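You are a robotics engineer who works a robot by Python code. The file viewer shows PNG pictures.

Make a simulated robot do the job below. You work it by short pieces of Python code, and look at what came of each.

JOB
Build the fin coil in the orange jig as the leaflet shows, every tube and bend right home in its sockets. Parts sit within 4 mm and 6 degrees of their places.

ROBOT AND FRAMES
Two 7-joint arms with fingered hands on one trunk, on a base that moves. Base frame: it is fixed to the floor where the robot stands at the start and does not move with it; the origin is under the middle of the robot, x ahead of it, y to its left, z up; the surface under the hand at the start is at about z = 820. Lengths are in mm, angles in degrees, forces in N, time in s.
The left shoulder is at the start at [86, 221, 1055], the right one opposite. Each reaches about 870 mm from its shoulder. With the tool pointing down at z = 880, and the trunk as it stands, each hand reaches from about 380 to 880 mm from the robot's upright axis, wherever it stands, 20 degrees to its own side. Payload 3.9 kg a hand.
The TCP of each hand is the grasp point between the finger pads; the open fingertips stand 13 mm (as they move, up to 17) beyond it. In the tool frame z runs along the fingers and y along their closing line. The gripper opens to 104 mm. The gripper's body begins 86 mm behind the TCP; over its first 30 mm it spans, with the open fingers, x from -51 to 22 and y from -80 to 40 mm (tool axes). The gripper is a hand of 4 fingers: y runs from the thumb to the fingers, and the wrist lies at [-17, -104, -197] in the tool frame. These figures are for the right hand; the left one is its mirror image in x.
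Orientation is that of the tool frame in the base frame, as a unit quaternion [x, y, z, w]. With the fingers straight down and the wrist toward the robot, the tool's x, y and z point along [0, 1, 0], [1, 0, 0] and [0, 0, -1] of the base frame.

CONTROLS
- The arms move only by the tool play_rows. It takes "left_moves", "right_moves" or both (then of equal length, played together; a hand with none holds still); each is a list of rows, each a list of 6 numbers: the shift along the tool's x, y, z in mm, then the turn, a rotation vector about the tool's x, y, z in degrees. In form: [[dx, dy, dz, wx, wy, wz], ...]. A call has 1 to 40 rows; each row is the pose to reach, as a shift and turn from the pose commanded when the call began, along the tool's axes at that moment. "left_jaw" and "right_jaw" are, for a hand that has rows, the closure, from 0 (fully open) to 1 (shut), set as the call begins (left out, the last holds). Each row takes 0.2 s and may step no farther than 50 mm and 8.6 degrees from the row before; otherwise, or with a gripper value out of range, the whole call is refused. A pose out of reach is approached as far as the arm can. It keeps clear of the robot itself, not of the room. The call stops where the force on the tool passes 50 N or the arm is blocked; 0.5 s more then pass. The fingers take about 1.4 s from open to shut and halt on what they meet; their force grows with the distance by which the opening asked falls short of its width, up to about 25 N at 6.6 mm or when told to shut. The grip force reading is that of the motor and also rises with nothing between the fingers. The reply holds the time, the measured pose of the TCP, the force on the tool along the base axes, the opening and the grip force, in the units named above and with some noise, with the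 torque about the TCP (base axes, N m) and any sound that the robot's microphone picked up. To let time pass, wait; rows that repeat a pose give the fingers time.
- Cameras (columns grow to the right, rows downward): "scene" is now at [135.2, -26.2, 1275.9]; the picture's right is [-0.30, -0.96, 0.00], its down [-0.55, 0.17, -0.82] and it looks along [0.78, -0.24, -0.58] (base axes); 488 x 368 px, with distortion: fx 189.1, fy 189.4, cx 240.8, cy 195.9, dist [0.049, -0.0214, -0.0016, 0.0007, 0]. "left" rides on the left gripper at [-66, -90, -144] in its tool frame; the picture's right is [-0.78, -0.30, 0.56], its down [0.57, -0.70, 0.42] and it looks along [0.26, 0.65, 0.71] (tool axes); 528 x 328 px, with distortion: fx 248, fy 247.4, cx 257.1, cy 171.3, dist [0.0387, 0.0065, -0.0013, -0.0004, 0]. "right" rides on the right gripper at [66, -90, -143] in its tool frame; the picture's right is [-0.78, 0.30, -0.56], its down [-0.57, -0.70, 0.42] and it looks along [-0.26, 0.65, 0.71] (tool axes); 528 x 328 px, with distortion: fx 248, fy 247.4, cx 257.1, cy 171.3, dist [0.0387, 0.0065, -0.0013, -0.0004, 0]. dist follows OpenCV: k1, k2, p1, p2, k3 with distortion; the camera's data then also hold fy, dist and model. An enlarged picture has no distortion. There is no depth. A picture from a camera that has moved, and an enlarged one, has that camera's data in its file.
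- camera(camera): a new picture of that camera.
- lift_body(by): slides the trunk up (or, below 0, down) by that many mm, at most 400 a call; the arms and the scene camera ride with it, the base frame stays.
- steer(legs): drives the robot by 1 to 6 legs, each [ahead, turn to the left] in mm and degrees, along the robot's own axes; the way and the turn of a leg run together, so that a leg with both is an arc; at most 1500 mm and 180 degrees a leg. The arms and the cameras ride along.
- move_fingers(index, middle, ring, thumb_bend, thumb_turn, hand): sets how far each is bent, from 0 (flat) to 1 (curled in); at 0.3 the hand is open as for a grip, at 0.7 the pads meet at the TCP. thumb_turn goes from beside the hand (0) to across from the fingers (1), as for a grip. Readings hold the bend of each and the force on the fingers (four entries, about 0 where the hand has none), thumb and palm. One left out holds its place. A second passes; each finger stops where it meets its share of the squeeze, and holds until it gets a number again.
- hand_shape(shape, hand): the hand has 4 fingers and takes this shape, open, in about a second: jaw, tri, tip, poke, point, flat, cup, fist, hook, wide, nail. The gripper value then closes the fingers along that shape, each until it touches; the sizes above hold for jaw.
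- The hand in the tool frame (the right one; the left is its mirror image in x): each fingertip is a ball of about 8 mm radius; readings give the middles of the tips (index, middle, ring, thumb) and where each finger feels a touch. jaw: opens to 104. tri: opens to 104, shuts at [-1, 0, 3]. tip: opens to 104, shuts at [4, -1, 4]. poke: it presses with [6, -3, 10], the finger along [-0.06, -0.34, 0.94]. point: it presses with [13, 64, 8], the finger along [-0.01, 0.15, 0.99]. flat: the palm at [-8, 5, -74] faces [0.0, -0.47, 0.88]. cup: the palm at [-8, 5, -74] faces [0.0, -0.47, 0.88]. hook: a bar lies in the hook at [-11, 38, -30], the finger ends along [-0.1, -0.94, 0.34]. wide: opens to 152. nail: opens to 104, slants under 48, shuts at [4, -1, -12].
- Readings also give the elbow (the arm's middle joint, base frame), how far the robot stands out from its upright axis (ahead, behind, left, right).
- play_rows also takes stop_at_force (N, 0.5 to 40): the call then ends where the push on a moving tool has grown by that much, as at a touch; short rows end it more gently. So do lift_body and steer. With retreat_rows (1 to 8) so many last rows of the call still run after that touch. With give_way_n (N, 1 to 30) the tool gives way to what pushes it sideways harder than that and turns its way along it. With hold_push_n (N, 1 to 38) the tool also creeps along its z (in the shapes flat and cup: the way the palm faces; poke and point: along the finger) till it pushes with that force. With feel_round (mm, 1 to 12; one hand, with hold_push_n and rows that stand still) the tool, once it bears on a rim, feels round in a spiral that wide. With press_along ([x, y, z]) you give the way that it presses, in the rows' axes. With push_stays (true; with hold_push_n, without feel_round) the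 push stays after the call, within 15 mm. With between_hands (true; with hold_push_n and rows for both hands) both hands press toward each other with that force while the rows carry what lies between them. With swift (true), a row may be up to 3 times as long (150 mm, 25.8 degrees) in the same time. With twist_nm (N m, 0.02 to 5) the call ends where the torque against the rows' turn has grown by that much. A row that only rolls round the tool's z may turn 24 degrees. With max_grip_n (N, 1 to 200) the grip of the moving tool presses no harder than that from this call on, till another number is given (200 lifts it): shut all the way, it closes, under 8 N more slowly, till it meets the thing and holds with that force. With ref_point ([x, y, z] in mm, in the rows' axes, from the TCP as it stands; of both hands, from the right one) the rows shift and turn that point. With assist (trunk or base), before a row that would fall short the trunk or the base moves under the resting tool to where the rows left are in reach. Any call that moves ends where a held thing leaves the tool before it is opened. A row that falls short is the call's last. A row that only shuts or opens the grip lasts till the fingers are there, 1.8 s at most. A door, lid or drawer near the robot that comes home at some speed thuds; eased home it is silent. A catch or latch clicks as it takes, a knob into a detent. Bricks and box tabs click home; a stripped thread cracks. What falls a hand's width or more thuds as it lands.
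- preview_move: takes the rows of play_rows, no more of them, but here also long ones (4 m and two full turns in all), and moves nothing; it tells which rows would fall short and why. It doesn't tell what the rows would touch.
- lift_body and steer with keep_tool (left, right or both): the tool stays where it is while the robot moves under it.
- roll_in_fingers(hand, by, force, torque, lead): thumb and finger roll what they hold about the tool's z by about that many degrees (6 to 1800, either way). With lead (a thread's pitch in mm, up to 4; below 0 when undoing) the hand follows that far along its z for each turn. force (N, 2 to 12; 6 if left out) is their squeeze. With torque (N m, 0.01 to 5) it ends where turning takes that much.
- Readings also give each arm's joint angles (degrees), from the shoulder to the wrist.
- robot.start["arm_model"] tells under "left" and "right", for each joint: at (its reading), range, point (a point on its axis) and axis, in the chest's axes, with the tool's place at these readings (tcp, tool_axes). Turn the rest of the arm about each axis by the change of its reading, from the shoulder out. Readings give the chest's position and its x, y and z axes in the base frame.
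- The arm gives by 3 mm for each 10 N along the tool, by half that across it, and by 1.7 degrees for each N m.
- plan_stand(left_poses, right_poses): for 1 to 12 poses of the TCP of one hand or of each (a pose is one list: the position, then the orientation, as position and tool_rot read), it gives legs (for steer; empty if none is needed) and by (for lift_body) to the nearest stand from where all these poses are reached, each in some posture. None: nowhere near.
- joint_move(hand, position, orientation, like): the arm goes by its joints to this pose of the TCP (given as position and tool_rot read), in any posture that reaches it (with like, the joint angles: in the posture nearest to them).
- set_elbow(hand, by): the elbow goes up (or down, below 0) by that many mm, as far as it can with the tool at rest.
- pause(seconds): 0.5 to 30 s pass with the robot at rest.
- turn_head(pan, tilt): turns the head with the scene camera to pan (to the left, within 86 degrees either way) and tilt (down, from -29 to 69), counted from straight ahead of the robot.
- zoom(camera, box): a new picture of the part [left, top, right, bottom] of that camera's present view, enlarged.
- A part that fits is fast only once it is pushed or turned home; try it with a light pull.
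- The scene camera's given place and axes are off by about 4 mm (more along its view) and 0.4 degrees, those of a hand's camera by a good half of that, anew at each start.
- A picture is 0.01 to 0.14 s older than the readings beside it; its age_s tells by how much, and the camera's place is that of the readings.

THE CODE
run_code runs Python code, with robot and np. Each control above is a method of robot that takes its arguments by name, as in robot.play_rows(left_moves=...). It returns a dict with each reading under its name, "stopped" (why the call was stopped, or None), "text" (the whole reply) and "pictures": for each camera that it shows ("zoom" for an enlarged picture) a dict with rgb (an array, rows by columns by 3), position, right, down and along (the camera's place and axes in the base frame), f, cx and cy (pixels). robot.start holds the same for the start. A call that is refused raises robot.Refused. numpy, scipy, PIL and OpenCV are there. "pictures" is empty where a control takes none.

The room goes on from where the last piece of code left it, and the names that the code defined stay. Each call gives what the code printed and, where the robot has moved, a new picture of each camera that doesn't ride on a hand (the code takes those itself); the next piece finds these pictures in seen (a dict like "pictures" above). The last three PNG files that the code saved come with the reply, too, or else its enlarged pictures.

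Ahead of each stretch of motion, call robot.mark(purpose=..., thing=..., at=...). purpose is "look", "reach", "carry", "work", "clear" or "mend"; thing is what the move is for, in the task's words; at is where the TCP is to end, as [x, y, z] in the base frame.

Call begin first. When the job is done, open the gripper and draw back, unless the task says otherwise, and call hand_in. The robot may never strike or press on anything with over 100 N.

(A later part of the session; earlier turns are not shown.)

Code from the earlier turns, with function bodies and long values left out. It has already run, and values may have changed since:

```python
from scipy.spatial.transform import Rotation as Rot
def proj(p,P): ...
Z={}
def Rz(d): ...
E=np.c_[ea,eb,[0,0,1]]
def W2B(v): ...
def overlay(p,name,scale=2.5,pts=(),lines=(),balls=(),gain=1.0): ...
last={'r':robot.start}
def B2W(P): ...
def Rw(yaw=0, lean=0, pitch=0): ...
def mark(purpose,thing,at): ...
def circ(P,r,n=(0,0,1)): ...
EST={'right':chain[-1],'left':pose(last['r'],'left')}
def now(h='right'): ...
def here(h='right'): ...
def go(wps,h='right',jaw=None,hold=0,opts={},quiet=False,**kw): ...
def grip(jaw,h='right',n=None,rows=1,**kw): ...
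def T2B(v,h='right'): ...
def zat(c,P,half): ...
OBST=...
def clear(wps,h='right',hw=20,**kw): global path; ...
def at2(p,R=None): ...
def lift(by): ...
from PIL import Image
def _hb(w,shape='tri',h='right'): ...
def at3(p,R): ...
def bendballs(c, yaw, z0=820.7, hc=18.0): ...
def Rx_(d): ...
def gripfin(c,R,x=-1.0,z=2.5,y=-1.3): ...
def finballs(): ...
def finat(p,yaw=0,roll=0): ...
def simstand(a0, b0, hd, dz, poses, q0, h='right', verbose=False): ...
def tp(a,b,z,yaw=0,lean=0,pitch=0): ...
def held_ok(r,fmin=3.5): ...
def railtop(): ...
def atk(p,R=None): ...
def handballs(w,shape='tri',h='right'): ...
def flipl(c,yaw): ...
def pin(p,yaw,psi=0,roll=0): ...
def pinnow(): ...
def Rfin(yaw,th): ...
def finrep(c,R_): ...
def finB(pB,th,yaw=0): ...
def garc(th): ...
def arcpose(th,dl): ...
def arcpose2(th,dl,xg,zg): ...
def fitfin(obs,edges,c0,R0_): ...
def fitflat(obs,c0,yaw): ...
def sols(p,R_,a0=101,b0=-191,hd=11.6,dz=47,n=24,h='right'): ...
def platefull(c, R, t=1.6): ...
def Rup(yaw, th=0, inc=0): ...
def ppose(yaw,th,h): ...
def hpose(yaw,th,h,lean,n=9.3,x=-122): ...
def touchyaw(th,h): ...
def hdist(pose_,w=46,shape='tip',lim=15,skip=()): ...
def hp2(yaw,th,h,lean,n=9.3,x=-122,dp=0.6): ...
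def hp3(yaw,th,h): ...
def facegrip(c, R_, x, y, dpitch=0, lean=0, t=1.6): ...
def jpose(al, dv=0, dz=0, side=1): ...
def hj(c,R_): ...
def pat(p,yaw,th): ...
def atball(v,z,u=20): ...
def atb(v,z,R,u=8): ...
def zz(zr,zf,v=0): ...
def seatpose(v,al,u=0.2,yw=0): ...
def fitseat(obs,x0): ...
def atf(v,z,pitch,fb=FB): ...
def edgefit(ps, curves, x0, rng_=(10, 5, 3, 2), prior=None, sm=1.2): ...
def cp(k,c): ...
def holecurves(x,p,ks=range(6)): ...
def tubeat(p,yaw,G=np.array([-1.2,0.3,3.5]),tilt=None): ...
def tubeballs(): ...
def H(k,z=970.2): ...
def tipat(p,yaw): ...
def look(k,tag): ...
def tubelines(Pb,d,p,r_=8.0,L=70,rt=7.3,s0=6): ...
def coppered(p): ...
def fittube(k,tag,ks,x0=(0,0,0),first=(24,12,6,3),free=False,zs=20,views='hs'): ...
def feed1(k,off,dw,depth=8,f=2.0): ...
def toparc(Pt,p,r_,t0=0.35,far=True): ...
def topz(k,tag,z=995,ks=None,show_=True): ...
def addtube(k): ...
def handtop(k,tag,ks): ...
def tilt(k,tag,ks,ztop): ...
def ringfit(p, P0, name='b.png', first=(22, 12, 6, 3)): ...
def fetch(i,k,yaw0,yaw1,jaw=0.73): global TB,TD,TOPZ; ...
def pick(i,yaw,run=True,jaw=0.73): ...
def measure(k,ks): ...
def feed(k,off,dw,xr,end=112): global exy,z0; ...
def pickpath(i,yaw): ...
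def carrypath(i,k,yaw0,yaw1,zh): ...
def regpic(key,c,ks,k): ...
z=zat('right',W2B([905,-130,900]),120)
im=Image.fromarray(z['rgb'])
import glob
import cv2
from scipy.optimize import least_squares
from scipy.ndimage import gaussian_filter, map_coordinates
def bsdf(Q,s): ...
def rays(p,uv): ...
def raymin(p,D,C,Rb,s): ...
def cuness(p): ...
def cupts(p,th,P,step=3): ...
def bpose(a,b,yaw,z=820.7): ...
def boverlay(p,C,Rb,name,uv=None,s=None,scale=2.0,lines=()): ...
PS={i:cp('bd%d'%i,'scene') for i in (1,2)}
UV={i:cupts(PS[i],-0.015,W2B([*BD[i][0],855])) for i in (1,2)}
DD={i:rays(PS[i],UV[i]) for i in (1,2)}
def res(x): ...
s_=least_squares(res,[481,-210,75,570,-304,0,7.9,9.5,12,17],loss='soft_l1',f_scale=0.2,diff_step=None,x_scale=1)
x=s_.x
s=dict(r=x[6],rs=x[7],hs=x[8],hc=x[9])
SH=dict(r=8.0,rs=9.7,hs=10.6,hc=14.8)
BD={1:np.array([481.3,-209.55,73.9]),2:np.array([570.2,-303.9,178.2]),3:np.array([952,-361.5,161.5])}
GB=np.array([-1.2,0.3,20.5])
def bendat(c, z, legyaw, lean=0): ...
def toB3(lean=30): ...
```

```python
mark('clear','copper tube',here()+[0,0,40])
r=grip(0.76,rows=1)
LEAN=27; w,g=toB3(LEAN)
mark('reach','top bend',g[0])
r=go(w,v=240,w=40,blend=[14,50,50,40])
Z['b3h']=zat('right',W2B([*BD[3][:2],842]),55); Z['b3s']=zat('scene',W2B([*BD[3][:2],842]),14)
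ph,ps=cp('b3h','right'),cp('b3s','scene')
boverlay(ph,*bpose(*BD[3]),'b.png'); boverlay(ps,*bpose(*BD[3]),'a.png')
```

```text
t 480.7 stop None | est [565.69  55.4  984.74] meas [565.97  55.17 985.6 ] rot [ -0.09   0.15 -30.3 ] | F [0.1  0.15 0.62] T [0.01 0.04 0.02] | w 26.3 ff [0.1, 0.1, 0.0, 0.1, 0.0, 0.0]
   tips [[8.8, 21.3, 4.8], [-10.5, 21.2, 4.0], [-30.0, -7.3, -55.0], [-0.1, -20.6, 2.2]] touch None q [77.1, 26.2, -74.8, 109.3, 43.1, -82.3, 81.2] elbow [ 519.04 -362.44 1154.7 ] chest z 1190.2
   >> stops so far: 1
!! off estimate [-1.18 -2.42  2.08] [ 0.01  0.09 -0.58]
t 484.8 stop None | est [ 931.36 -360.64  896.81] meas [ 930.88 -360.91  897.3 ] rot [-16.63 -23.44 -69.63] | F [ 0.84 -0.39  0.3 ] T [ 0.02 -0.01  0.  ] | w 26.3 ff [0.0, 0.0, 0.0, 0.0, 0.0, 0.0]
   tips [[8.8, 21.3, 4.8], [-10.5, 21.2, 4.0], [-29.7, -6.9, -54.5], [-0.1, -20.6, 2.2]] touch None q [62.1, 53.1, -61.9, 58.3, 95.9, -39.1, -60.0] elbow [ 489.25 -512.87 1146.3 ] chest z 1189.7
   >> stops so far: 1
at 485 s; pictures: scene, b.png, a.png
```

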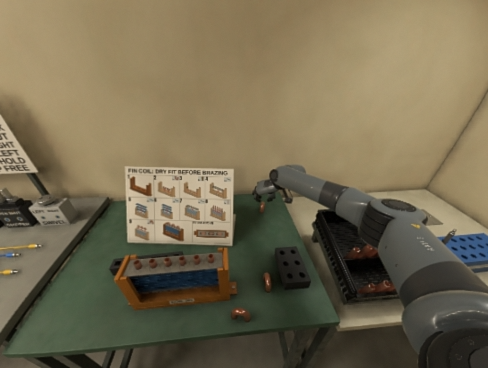

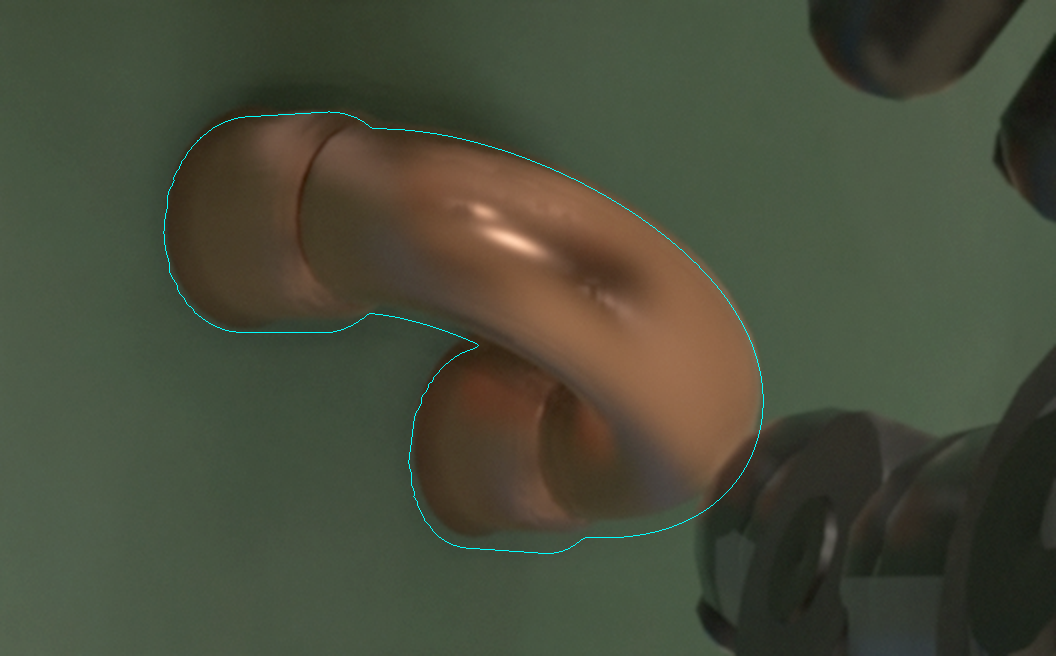

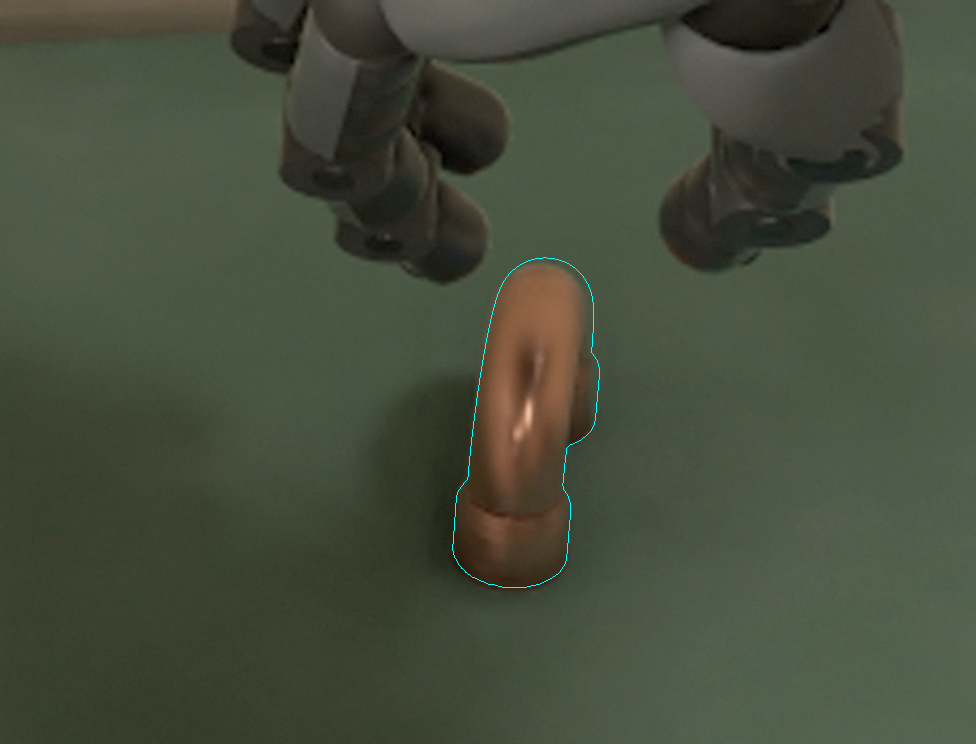

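```python
def bfit(pics,x0,prior,th=-0.015,free6=False,names=('b.png','a.png'),wts=None):
    C0=W2B([x0[0],x0[1],x0[3]+34]); UVs=[cupts(p,th,C0) for p in pics]; Ds=[rays(p,u) for p,u in zip(pics,UVs)]; wts=wts or [1]*len(pics)
    def P_(x): return W2B([x[0],x[1],x[3]]),E@Rz(x[2])
    f=lambda x:np.concatenate([w*raymin(p,D,*P_(x),SH) for p,D,w in zip(pics,Ds,wts)]+[(x-x0)/prior])
    x=least_squares(f,x0,loss='soft_l1',f_scale=0.3).x; s_=least_squares(f,x,loss='cauchy',f_scale=0.15); x=s_.x
    for p,u,n in zip(pics,UVs,names): boverlay(p,*P_(x),n,u)
    print(x.round(2),np.median(np.abs(s_.fun)).round(3)); return x
x=bfit([ps],np.r_[BD[3],820.7],np.array([9,9,9,.1]),names=('a.png',))
x3=bfit([ph],np.r_[BD[3],820.7],np.array([9,9,9,3]))
x3=bfit([ph],np.r_[BD[3],820.7],np.array([9,9,9,.1]))
Z['tops']=zat('scene',W2B(H(2.5,982)),52); p=cp('tops','scene')
overlay(p,'c.png',2.7,gain=1.4,lines=[circ(W2B(H(j,990.8)),6.9) for j in range(6)])
```

```text
[ 950.78 -360.43  162.76  820.7 ] 0.152
[ 866.11 -401.69   85.65  902.07] 2.658
[ 908.41 -371.79  183.79  875.21] 2.136
at 485 s; pictures: a.png, b.png, c.png
```

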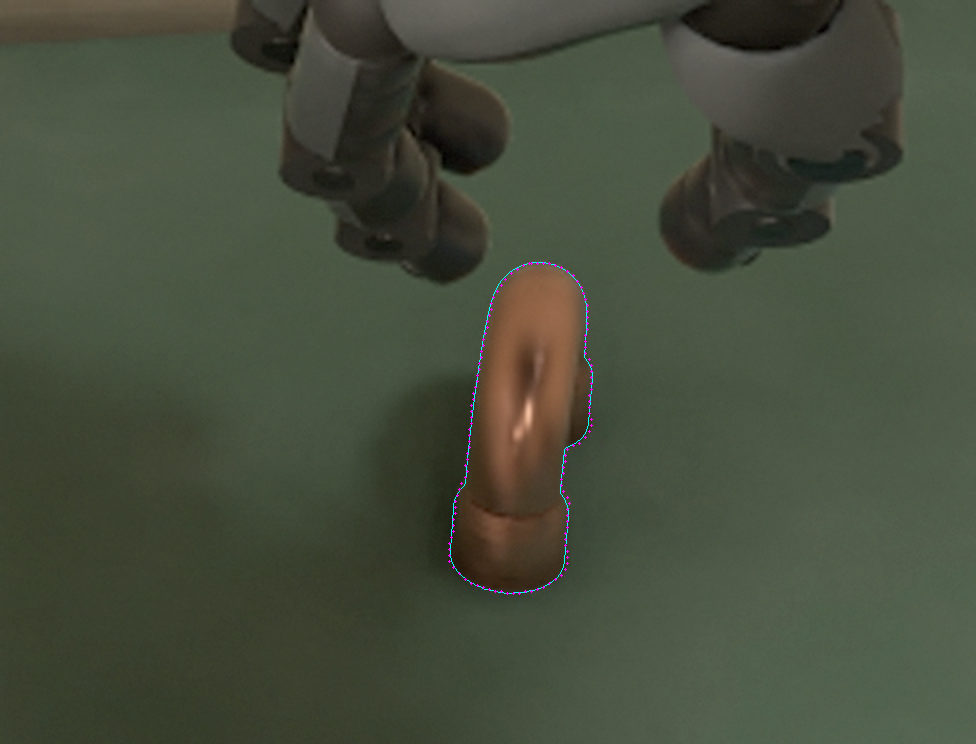

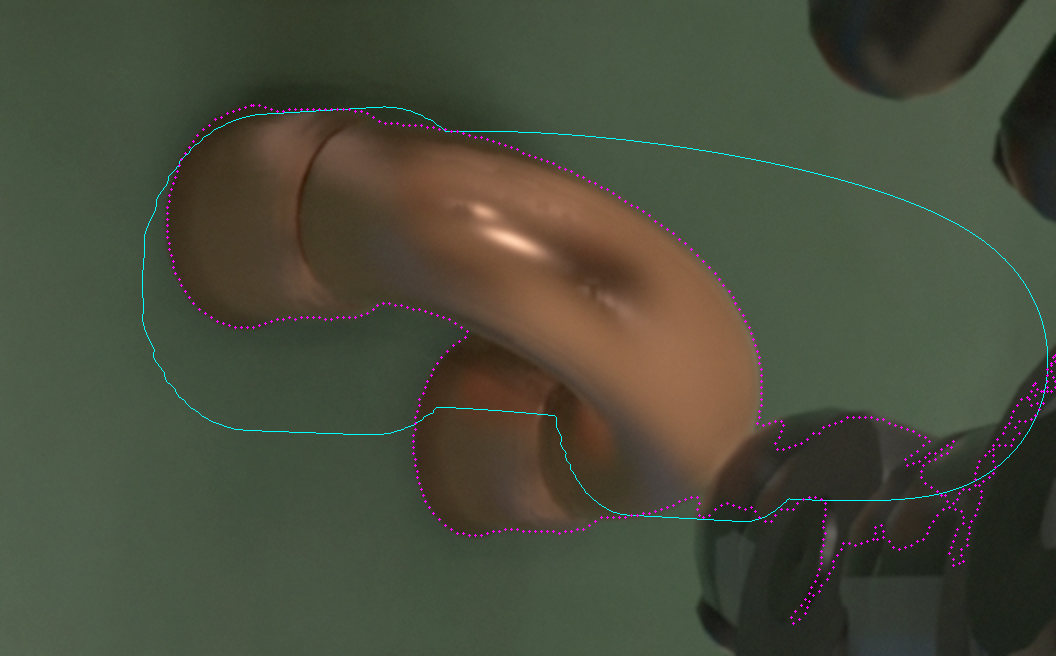

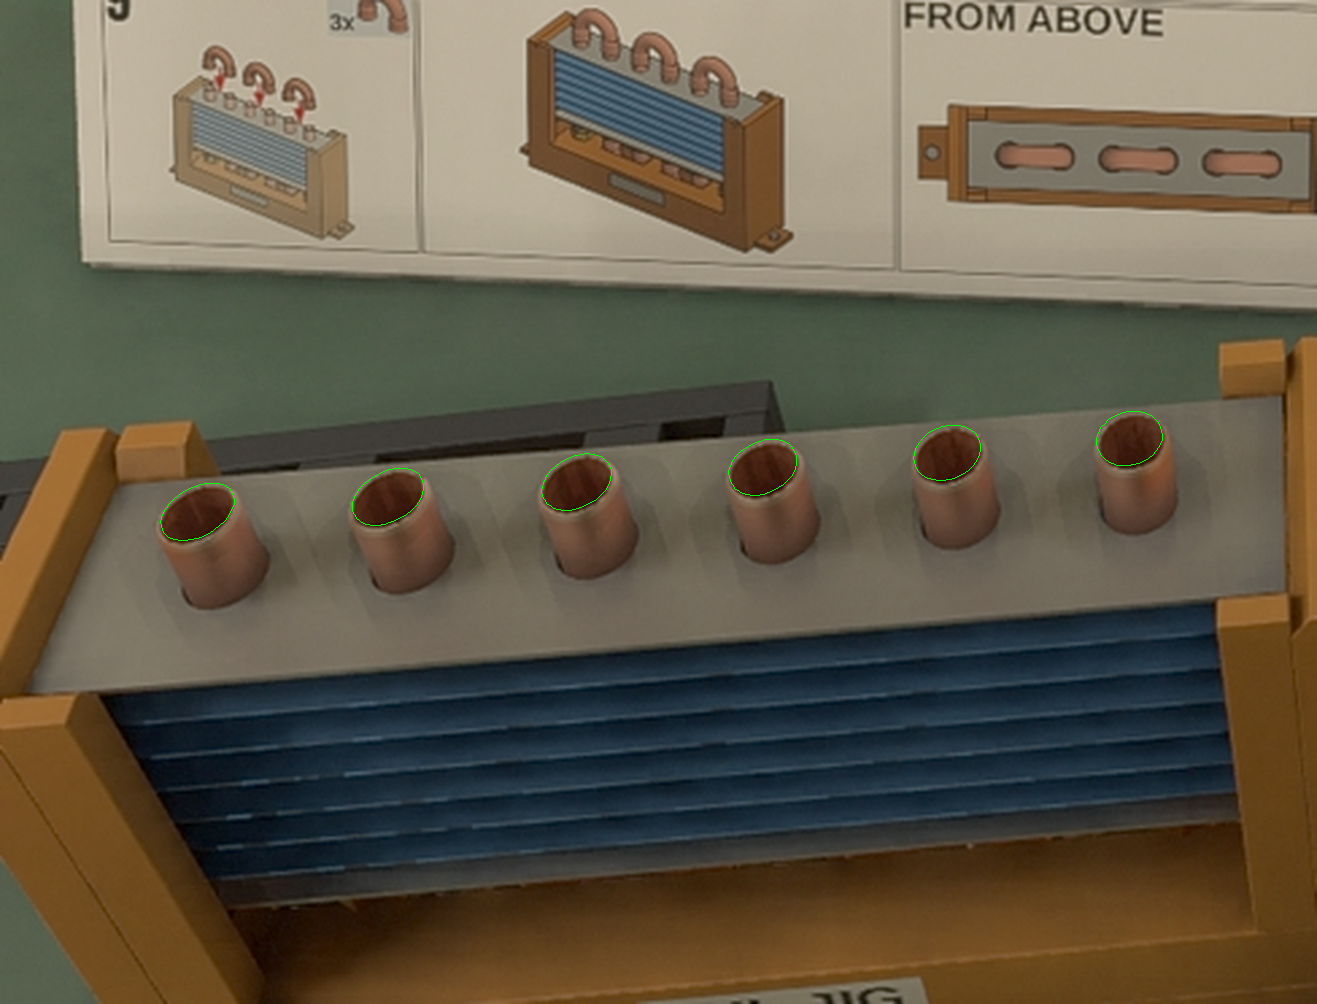

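```python
def bfit(pics,x0,prior,th=-0.015,names=('b.png','a.png'),wts=None,gate=(3.5,1.2)):
    C0=W2B([x0[0],x0[1],x0[3]+34]); UVs=[cupts(p,th,C0) for p in pics]; wts=wts or [1]*len(pics); x=np.array(x0,float)
    def P_(x): return W2B([x[0],x[1],x[3]]),E@Rz(x[2])
    for g_ in gate:
        Us=[u[np.abs(raymin(p,rays(p,u),*P_(x),SH))<g_] for p,u in zip(pics,UVs)]; Ds=[rays(p,u) for p,u in zip(pics,Us)]
        f=lambda x:np.concatenate([w*raymin(p,D,*P_(x),SH) for p,D,w in zip(pics,Ds,wts)]+[(x-x0)/prior])
        s_=least_squares(f,x,loss='soft_l1',f_scale=0.2); x=s_.x
    for p,u,n in zip(pics,Us,names): boverlay(p,*P_(x),n,u)
    print(x.round(2),np.median(np.abs(s_.fun)).round(3)); return x
x3=bfit([ph],np.r_[BD[3],820.7],np.array([9,9,9,3]))
x3=bfit([ph],np.r_[BD[3],820.7],np.array([9,9,9,.02]))
print(B2W(now()[0]),here())
```

```text
[ 953.95 -359.78  162.92  818.56] 0.119
[ 951.76 -360.42  163.4   820.7 ] 0.237
[ 931.36 -360.64  896.81] [ 931.36 -360.64  896.81]
at 485 s; pictures: b.png
```

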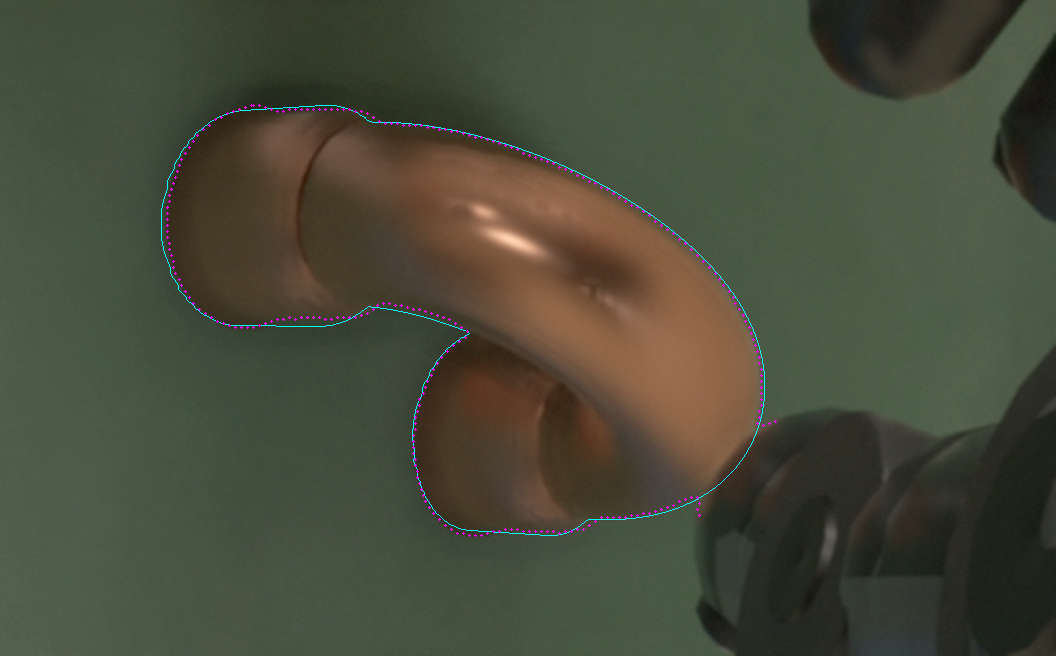

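```python
BD[3]=np.array([951.9,-360.4,163.0]); g=bendat(BD[3],820.4,BD[3][2],LEAN)
mark('reach','top bend',g[0])
r=go([(g[0]+[-3,1,18],g[1]),g],jaw=0.66,v=110,blend=8)
d=g[0]-here(); print('off',d)
Z['b3h2']=zat('right',W2B([*BD[3][:2],842]),70); ph=cp('b3h2','right')
x3=bfit([ph],np.r_[BD[3],820.7],np.array([9,9,9,1]))
P,R=now(); print('arch centre in tool',R.T@(W2B([x3[0],x3[1],x3[3]+SH['hc']])-P))
```

```text
t 486.1 stop None | est [ 941.58 -357.44  852.52] meas [ 941.12 -357.4   852.5 ] rot [-17.15 -23.22 -71.59] | F [-0.78  0.2   0.2 ] T [-0.01  0.02  0.02] | w 35.0 ff [0.0, 0.0, 0.0, 0.0, 0.1, 0.0]
   tips [[9.5, 26.2, 3.7], [-11.3, 25.8, 4.3], [-29.7, -6.9, -54.5], [0.8, -25.8, 3.5]] touch None q [61.8, 43.2, -57.5, 42.3, 100.1, -40.8, -74.6] elbow [ 500.12 -466.69 1125.  ] chest z 1189.6
   >> stops so far: 1
off [ 0.31 -0.21  0.41]
[ 955.2  -359.74  164.71  818.11] 0.17
arch centre in tool [-3.31  1.79 23.68]
at 486 s; pictures: scene, b.png
```

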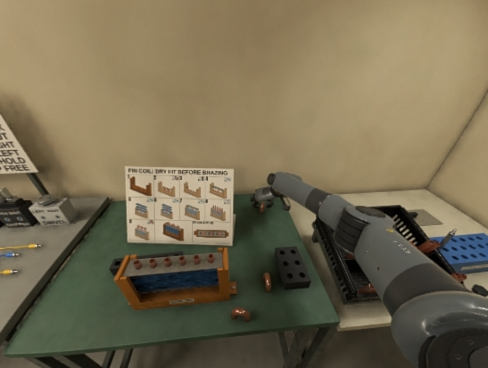

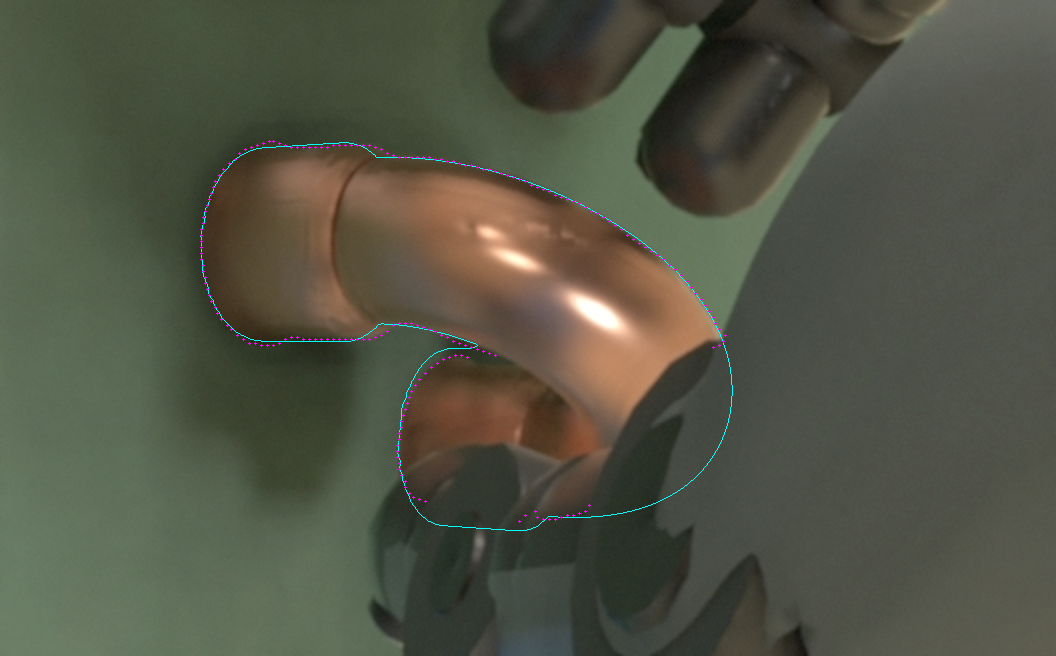

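```python
Z['b3s2']=zat('scene',W2B([*BD[3][:2],845]),14); ps=cp('b3s2','scene')
tips=last['r']['right_fingertips']
B=[(T2B(tips[j]),8) for j in (0,1,3)]
overlay(ps,'a.png',2.0,gain=1.4,balls=B); overlay(ph,'c.png',2.0,gain=1.4,balls=B)
xs=bfit([ps],np.r_[BD[3],820.7],np.array([9,9,9,.02]),names=('t.png',))
xh=bfit([ph],np.r_[BD[3],820.7],np.array([9,9,9,.02]),names=('t.png',))
boverlay(ps,*bpose(*xs[:3]),'b.png'); overlay(ps,'a.png',2.0,gain=1.4,balls=B); overlay(ph,'c.png',2.0,gain=1.4,balls=B)
P,R=now()
for x in (xs,xh): print('arch centre in tool',R.T@(W2B([x[0],x[1],x[3]+SH['hc']])-P))
```

```text
[ 950.96 -360.38  162.92  820.7 ] 0.143
[ 952.35 -361.38  163.05  820.7 ] 0.149
arch centre in tool [-1.03 -0.06 19.62]
arch centre in tool [-2.48 -0.62 20.36]
at 486 s; pictures: b.png, a.png, c.png
```

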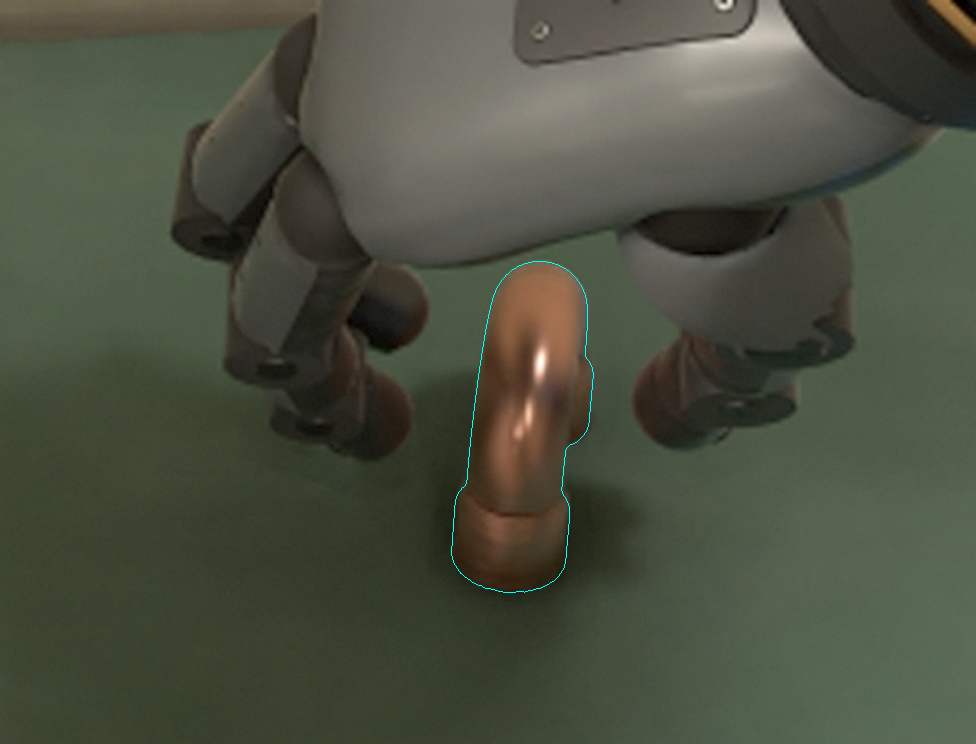

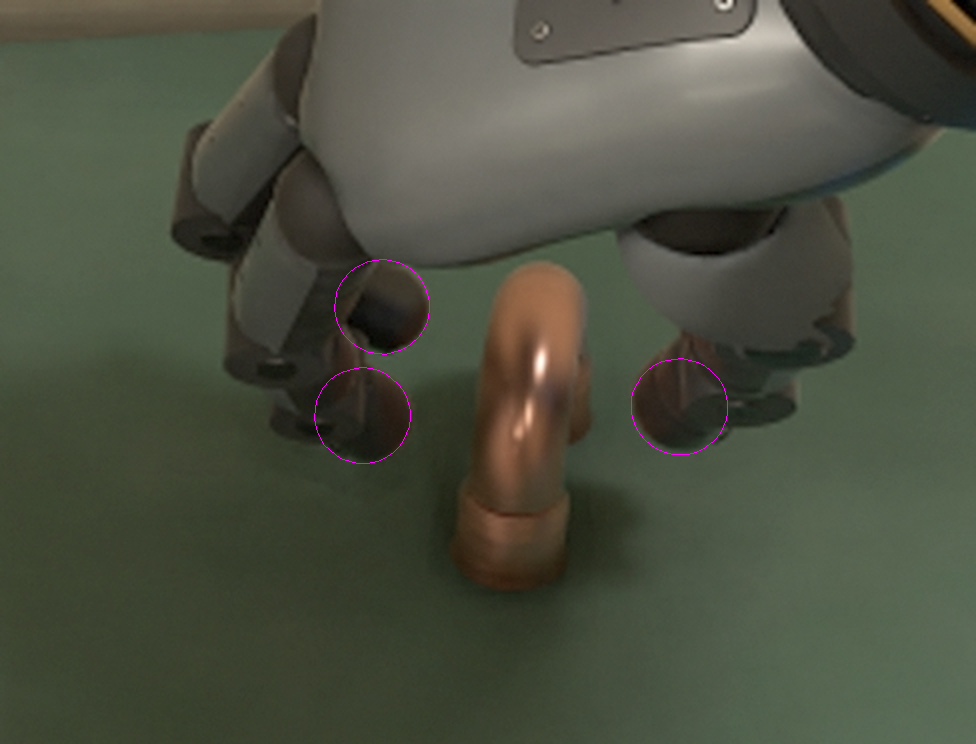

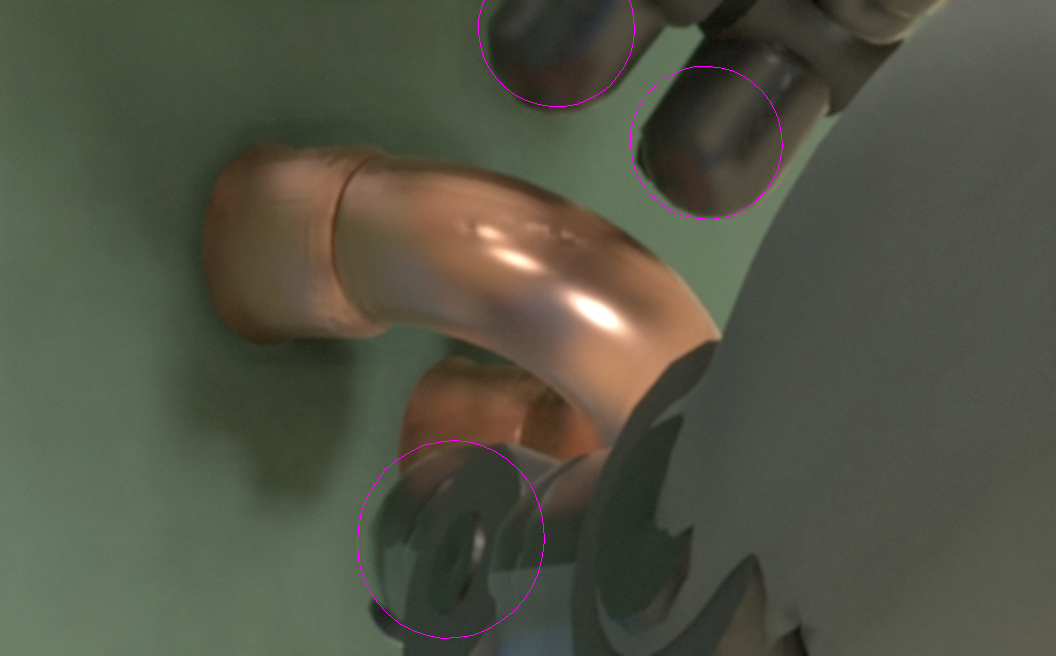

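```python
r=grip(1.0,n=13,rows=3)
Z['b3h3']=zat('right',W2B([*BD[3][:2],842]),70); ph=cp('b3h3','right'); Z['b3s3']=zat('scene',W2B([*BD[3][:2],845]),14); ps=cp('b3s3','scene')
boverlay(ps,*bpose(*xs[:3]),'a.png'); boverlay(ph,*bpose(*xh[:3]),'b.png')
```

```text
t 488.0 stop None | est [ 941.41 -357.26  852.48] meas [ 940.97 -357.24  852.9 ] rot [-17.14 -23.21 -71.6 ] | F [-0.03 -0.26  0.11] T [ 0.06  0.01 -0.01] | w 9.8 ff [7.7, 4.5, 0.0, 0.1, 12.3, 0.0]
   tips [[8.0, 10.3, 4.5], [-11.6, 12.6, 3.6], [-29.6, -7.2, -59.9], [-0.7, -15.5, 2.5]] touch [[6.2, 4.5, 4.7], [-11.8, 6.0, 3.8], None, [0.4, -10.0, 2.7]] q [61.8, 43.3, -57.5, 42.4, 100.0, -40.8, -74.5] elbow [ 498.57 -470.03 1127.2 ] chest z 1189.6
   >> stops so far: 1
at 488 s; pictures: scene, a.png, b.png
```

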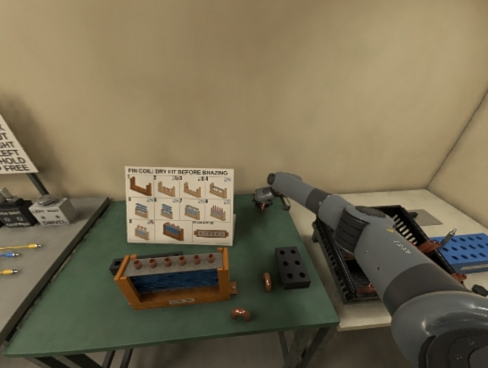

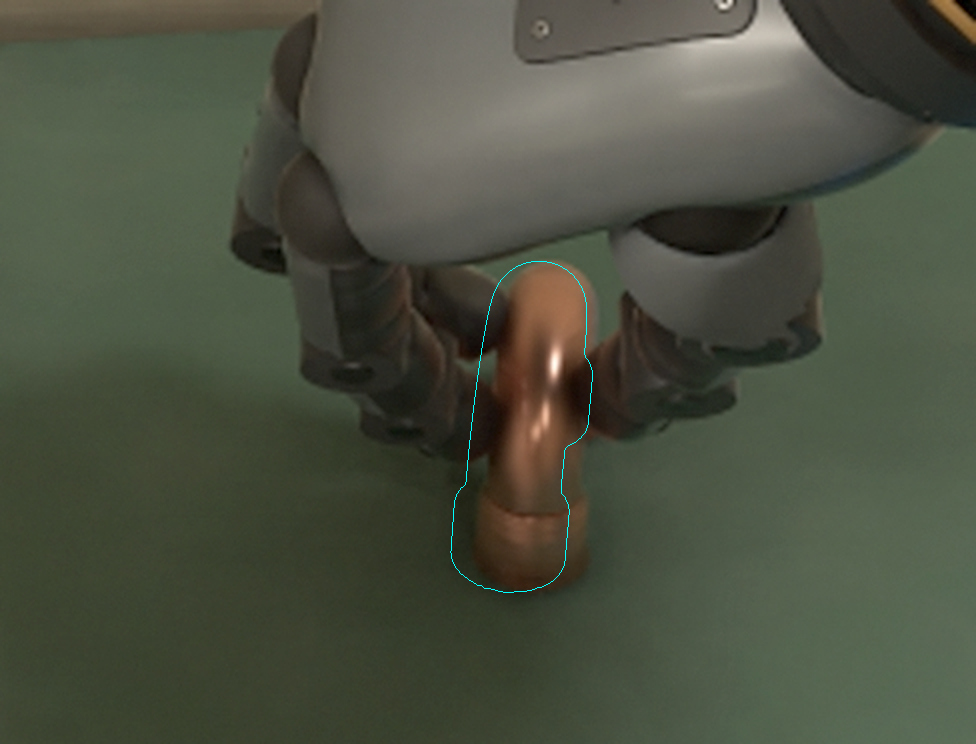

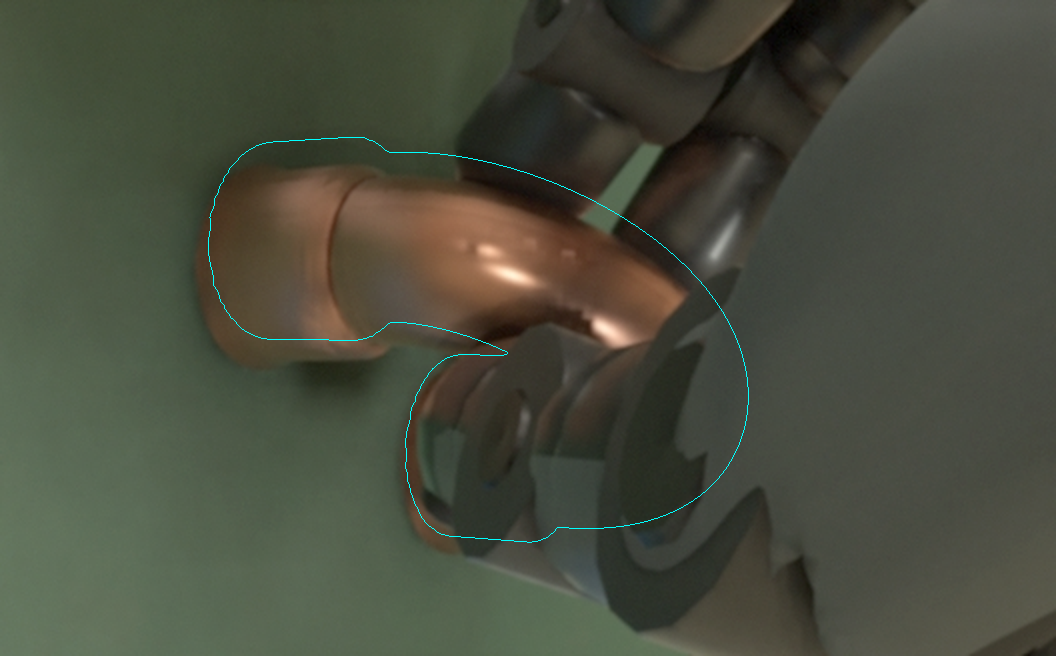

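```python
S2=dict(r=7.95,rb=10.0,rs=9.4,zs=13.5,rz=8.1,hc=14.8)
def bcurves(C,Rb,p,s=None,seam=True):
    s=s or S2; o=(p['position']-C)@Rb; L=[]
    th=np.linspace(0.05,np.pi-0.05,48); c=np.c_[19*np.cos(th),0*th,s['hc']+19*np.sin(th)]; t=np.c_[-np.sin(th),0*th,np.cos(th)]
    e=np.cross(t,c-o); e/=np.linalg.norm(e,axis=1)[:,None]
    L+= [c+s['r']*e,c-s['r']*e]
    for sx in (19,-19):
        c0=np.array([sx,0,0.]); f=o-c0; f[2]=0; f/=np.linalg.norm(f); e=np.cross([0,0,1.],f)
        for sg in (1,-1): L.append(np.array([c0+sg*s['rs']*e+[0,0,z] for z in np.linspace(4.5,9.5,8)]))
        L.append(np.array([c0+s['rb']*(np.cos(a)*f+np.sin(a)*e) for a in np.linspace(-1.45,1.45,30)]))
    return [C+l@Rb.T for l in L]
def visible(L,C,Rb,p,balls=None):
    out=[]
    for l in L:
        v=p['position']-l; dist=np.linalg.norm(v,axis=1); v=v/dist[:,None]
        Q=(l[:,None]+v[:,None]*np.linspace(-60,60,121)[None,:,None]-C)@Rb; ok_=bsdf(Q,dict(SH,r=7.9,rs=9.3)).min(1)>-0.45
        if balls is not None:
            d=balls[0][None]-l[:,None]; tt=(d*v[:,None]).sum(-1); dd=np.linalg.norm(d-tt[...,None]*v[:,None],axis=-1)
            ok_&=~((dd<balls[1][None])&(tt>-3)).any(1)
        out.append(ok_)
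    return out
def pieces(masks):
    I=[]
    for j,m in enumerate(masks):
        idx=np.where(m)[0]
        for seg in np.split(idx,np.where(np.diff(idx)>1)[0]+1):
            if len(seg)>=3: I.append((j,seg))
    return I
items=[(cp('b3h','right'),(951.8,-360.4,163.2)),(PS[1],BD[1]),(PS[2],BD[2])]
for (p,b0),nm in zip(items,('a.png','b.png','c.png')):
    C,Rb=bpose(*b0); I=pieces(visible(bcurves(C,Rb,p),C,Rb,p))
    def cur(x,p_):
        L=bcurves(*bpose(*x[:3]),p,dict(r=x[3],rb=x[4],rs=x[5],hc=x[6])); return [L[j][s] for j,s in I]
    q=dict(p); c=np.clip(cuness(p)*900+90,0,130); q['rgb']=np.stack([c]*3,-1)
    x,e=edgefit([q],cur,np.r_[b0,7.95,10,9.4,14.8],(8,5,3),prior=(5,5,5,1,1,1,3)); print(x.round(2),round(e,2))
    overlay(p,nm,2.0,gain=1.6,lines=cur(x,p))
```

```text
[ 952.44 -360.28  162.64    8.02   10.22    9.47   14.2 ] 0.25
[ 481.89 -209.58   74.02    8.11   10.35    9.68   13.52] 0.27
[ 571.05 -304.16  178.07    8.12   10.34    9.63   13.77] 0.45
at 488 s; pictures: a.png, b.png, c.png
```

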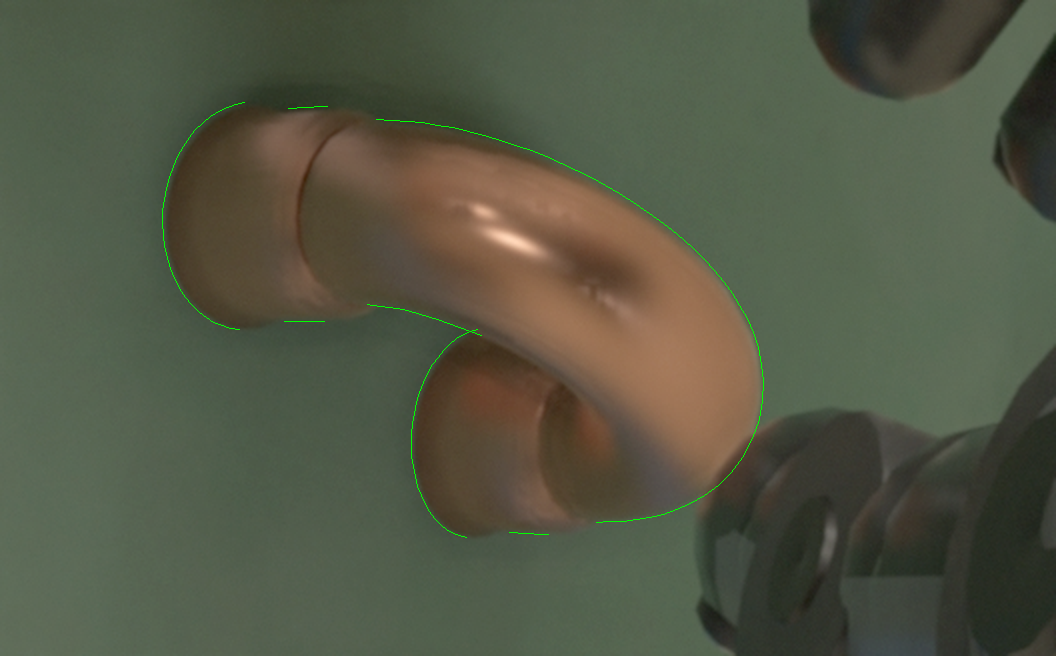

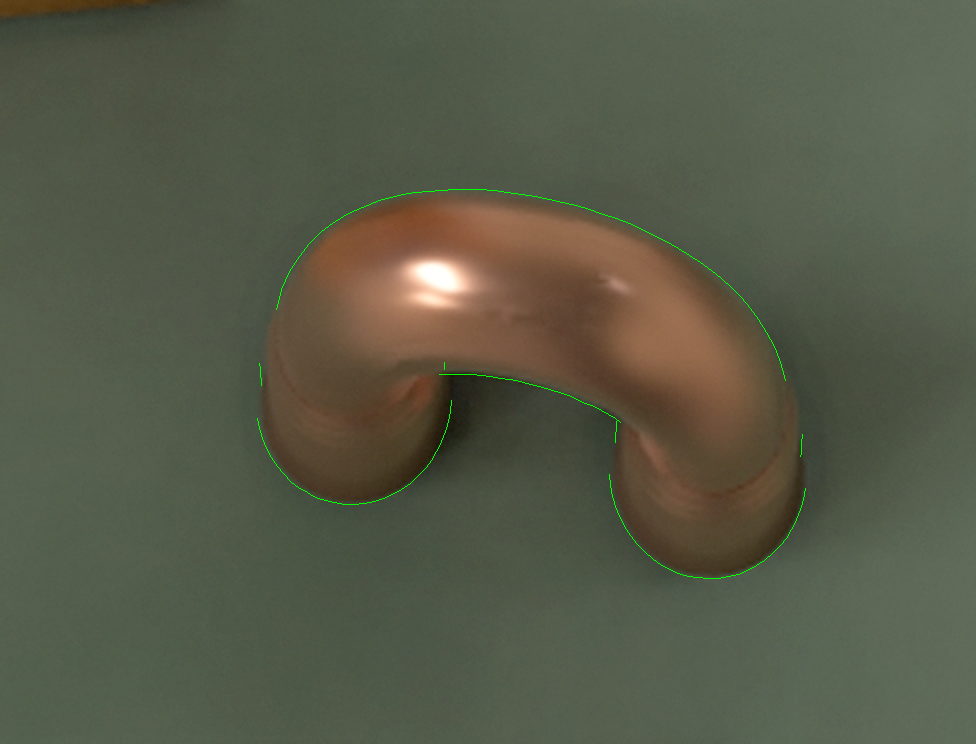

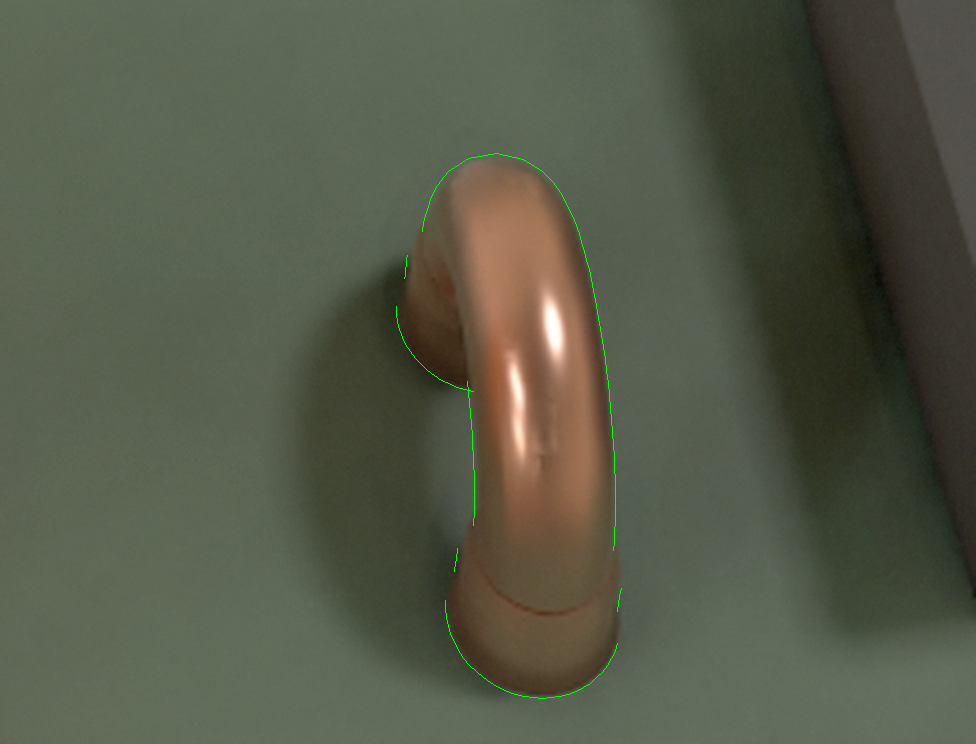

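```python
SH['hc']=14.0; S2.update(r=8.05,rb=10.25,rs=9.52,hc=14.0)
def fingerballs(pad=1.5):
    t=np.array(last['r']['right_fingertips']); B=[];r_=[]
    for j,kn in ((0,[14,38,-38]),(1,[-11,38,-38]),(3,[0,-38,-36])):
        for s in np.linspace(0,1.6,9): B.append(T2B(t[j]+(np.array(kn)-t[j])*s)); r_.append(8+pad+5*min(s,1)+(10*(s-1) if s>1 else 0)+(2 if j==3 and s>0 else 0))
    return np.array(B),np.array(r_)
def cupic(p,lo=-0.1,hi=0.045):
    q=dict(p); c=np.clip((cuness(p)-lo)/(hi-lo)*130,0,130); q['rgb']=np.stack([c]*3,-1); return q
def bend6(pics,C0,R0_,prior=(5,5,5,5,5,5),rng=(16,8,4,3),names=('b.png','a.png'),extra=(),mode=cupic,quiet=False):
    C,Rb=C0,R0_; fb=fingerballs()
    def P_(x): return C0+W2B(x[:3]),Rot.from_rotvec(W2B(x[3:6]),degrees=True).as_matrix()@R0_
    x=np.zeros(6); qs=[mode(p) for p in pics]
    for rr in (rng,rng[-2:]):
        C,Rb=P_(x); I={id(q):pieces(visible(bcurves(C,Rb,q),C,Rb,q,fb)) for q in qs}; x1=x.copy()
        def cur(d,q):
            L=bcurves(*P_(x1+d),q); return [L[j][s] for j,s in I[id(q)]]
        d,e=edgefit(qs,cur,np.zeros(6),rr,prior=prior); x=x1+d
    C,Rb=P_(x)
    for p,q,n in zip(pics,qs,names): overlay(p,n,2.3,gain=1.6,lines=cur(d,q)+list(extra))
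    if not quiet: print('shift',x.round(2),'err',round(e,2),'C',B2W(C).round(2),'x',B2W(Rb[:,0]).round(3),'z',B2W(Rb[:,2]).round(3))
    return C,Rb
C,Rb=bend6([ph,ps],*bpose(951.2,-363,167),prior=(5,5,.3,1,1,8))
P,R=now(); CT,RT3=R.T@(C-P),R.T@Rb; print(CT,Rot.from_matrix(RT3).as_rotvec(degrees=True))
def holdat(c,z,legyaw=90):
    Rb=E@Rz(legyaw); R_=Rb@RT3.T; return (np.array([c[0],c[1],z])-B2W(R_@CT),R_)
def heldbend():
    B=[CT+RT3@np.array([19*np.cos(t),0,14+19*np.sin(t)]) for t in np.linspace(0,np.pi,5)]+[CT+RT3@np.array([s*19,0,8]) for s in (1,-1)]
    return np.array(B),np.array([8.]*5+[10.]*2)
OBST.pop('bend3',None)
h=here(); R0_=EST['right'][1]
w=[(h+[-4,0,40],R0_),holdat((850,-352),915,160),holdat((730,-285),985,140),holdat((620,-130),1018,108),holdat(H(0.5)[:2]+[2,-4],1014),holdat(H(0.5),995.5)]
print(clear(w,hw=16,held=heldbend(),v=230,w=40,lim=22,skip=('table',),blend=[20,50,50,40,10]))
o=simstand(101,-191,11.6,143,w,last['r']['right_joint angles'],verbose=True); print(B2W(ps['position']),o[-1][4])
```

```text
shift [ 1.4  -0.23  1.65 -0.21 -5.37 -1.42] err 0.57 C [ 952.6  -363.23  822.35] x [-0.96  0.25 -0.09] z [-0.09  0.01  1.  ]
[ 2.57 -2.42 32.5 ] [175.    -3.41 -33.57]
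17 rows; near: {('in1', 'held'): (2.5, 16), ('in0', 'held'): (2.5, 16)} | end q [  94.    7.  -77.   83.   60. -114.   95.]
True
[ 937. -357.  892.] 0.0 51 [ 60.  48. -52.  53.  92. -44. -66.] [ 492. -494. 1127.]
[ 842. -345.  946.] 0.0 52 [ 53.  69. -54.  92.  80. -45. -30.] [ 442. -585. 1160.]
[ 725. -276. 1016.] 0.0 20 [ 54.  76. -54. 124.  52. -63.  24.] [ 424. -606. 1185.]
[ 620. -120. 1049.] 0.0 6 [  77.   42.  -67.  121.   48. -109.   73.] [ 518. -438. 1183.]
[ 573.   40. 1045.] 0.0 3 [  99.    9.  -79.   85.   67. -112.   96.] [ 489. -250. 1242.]
[ 571.   44. 1027.] 0.0 11 [ 106.   10.  -87.   85.   76. -104.  100.] [ 480. -243. 1271.]
[ 235.58 -188.61 1419.01] [ 474.03  105.86 1217.68]
at 488 s; pictures: scene, b.png, a.png
```

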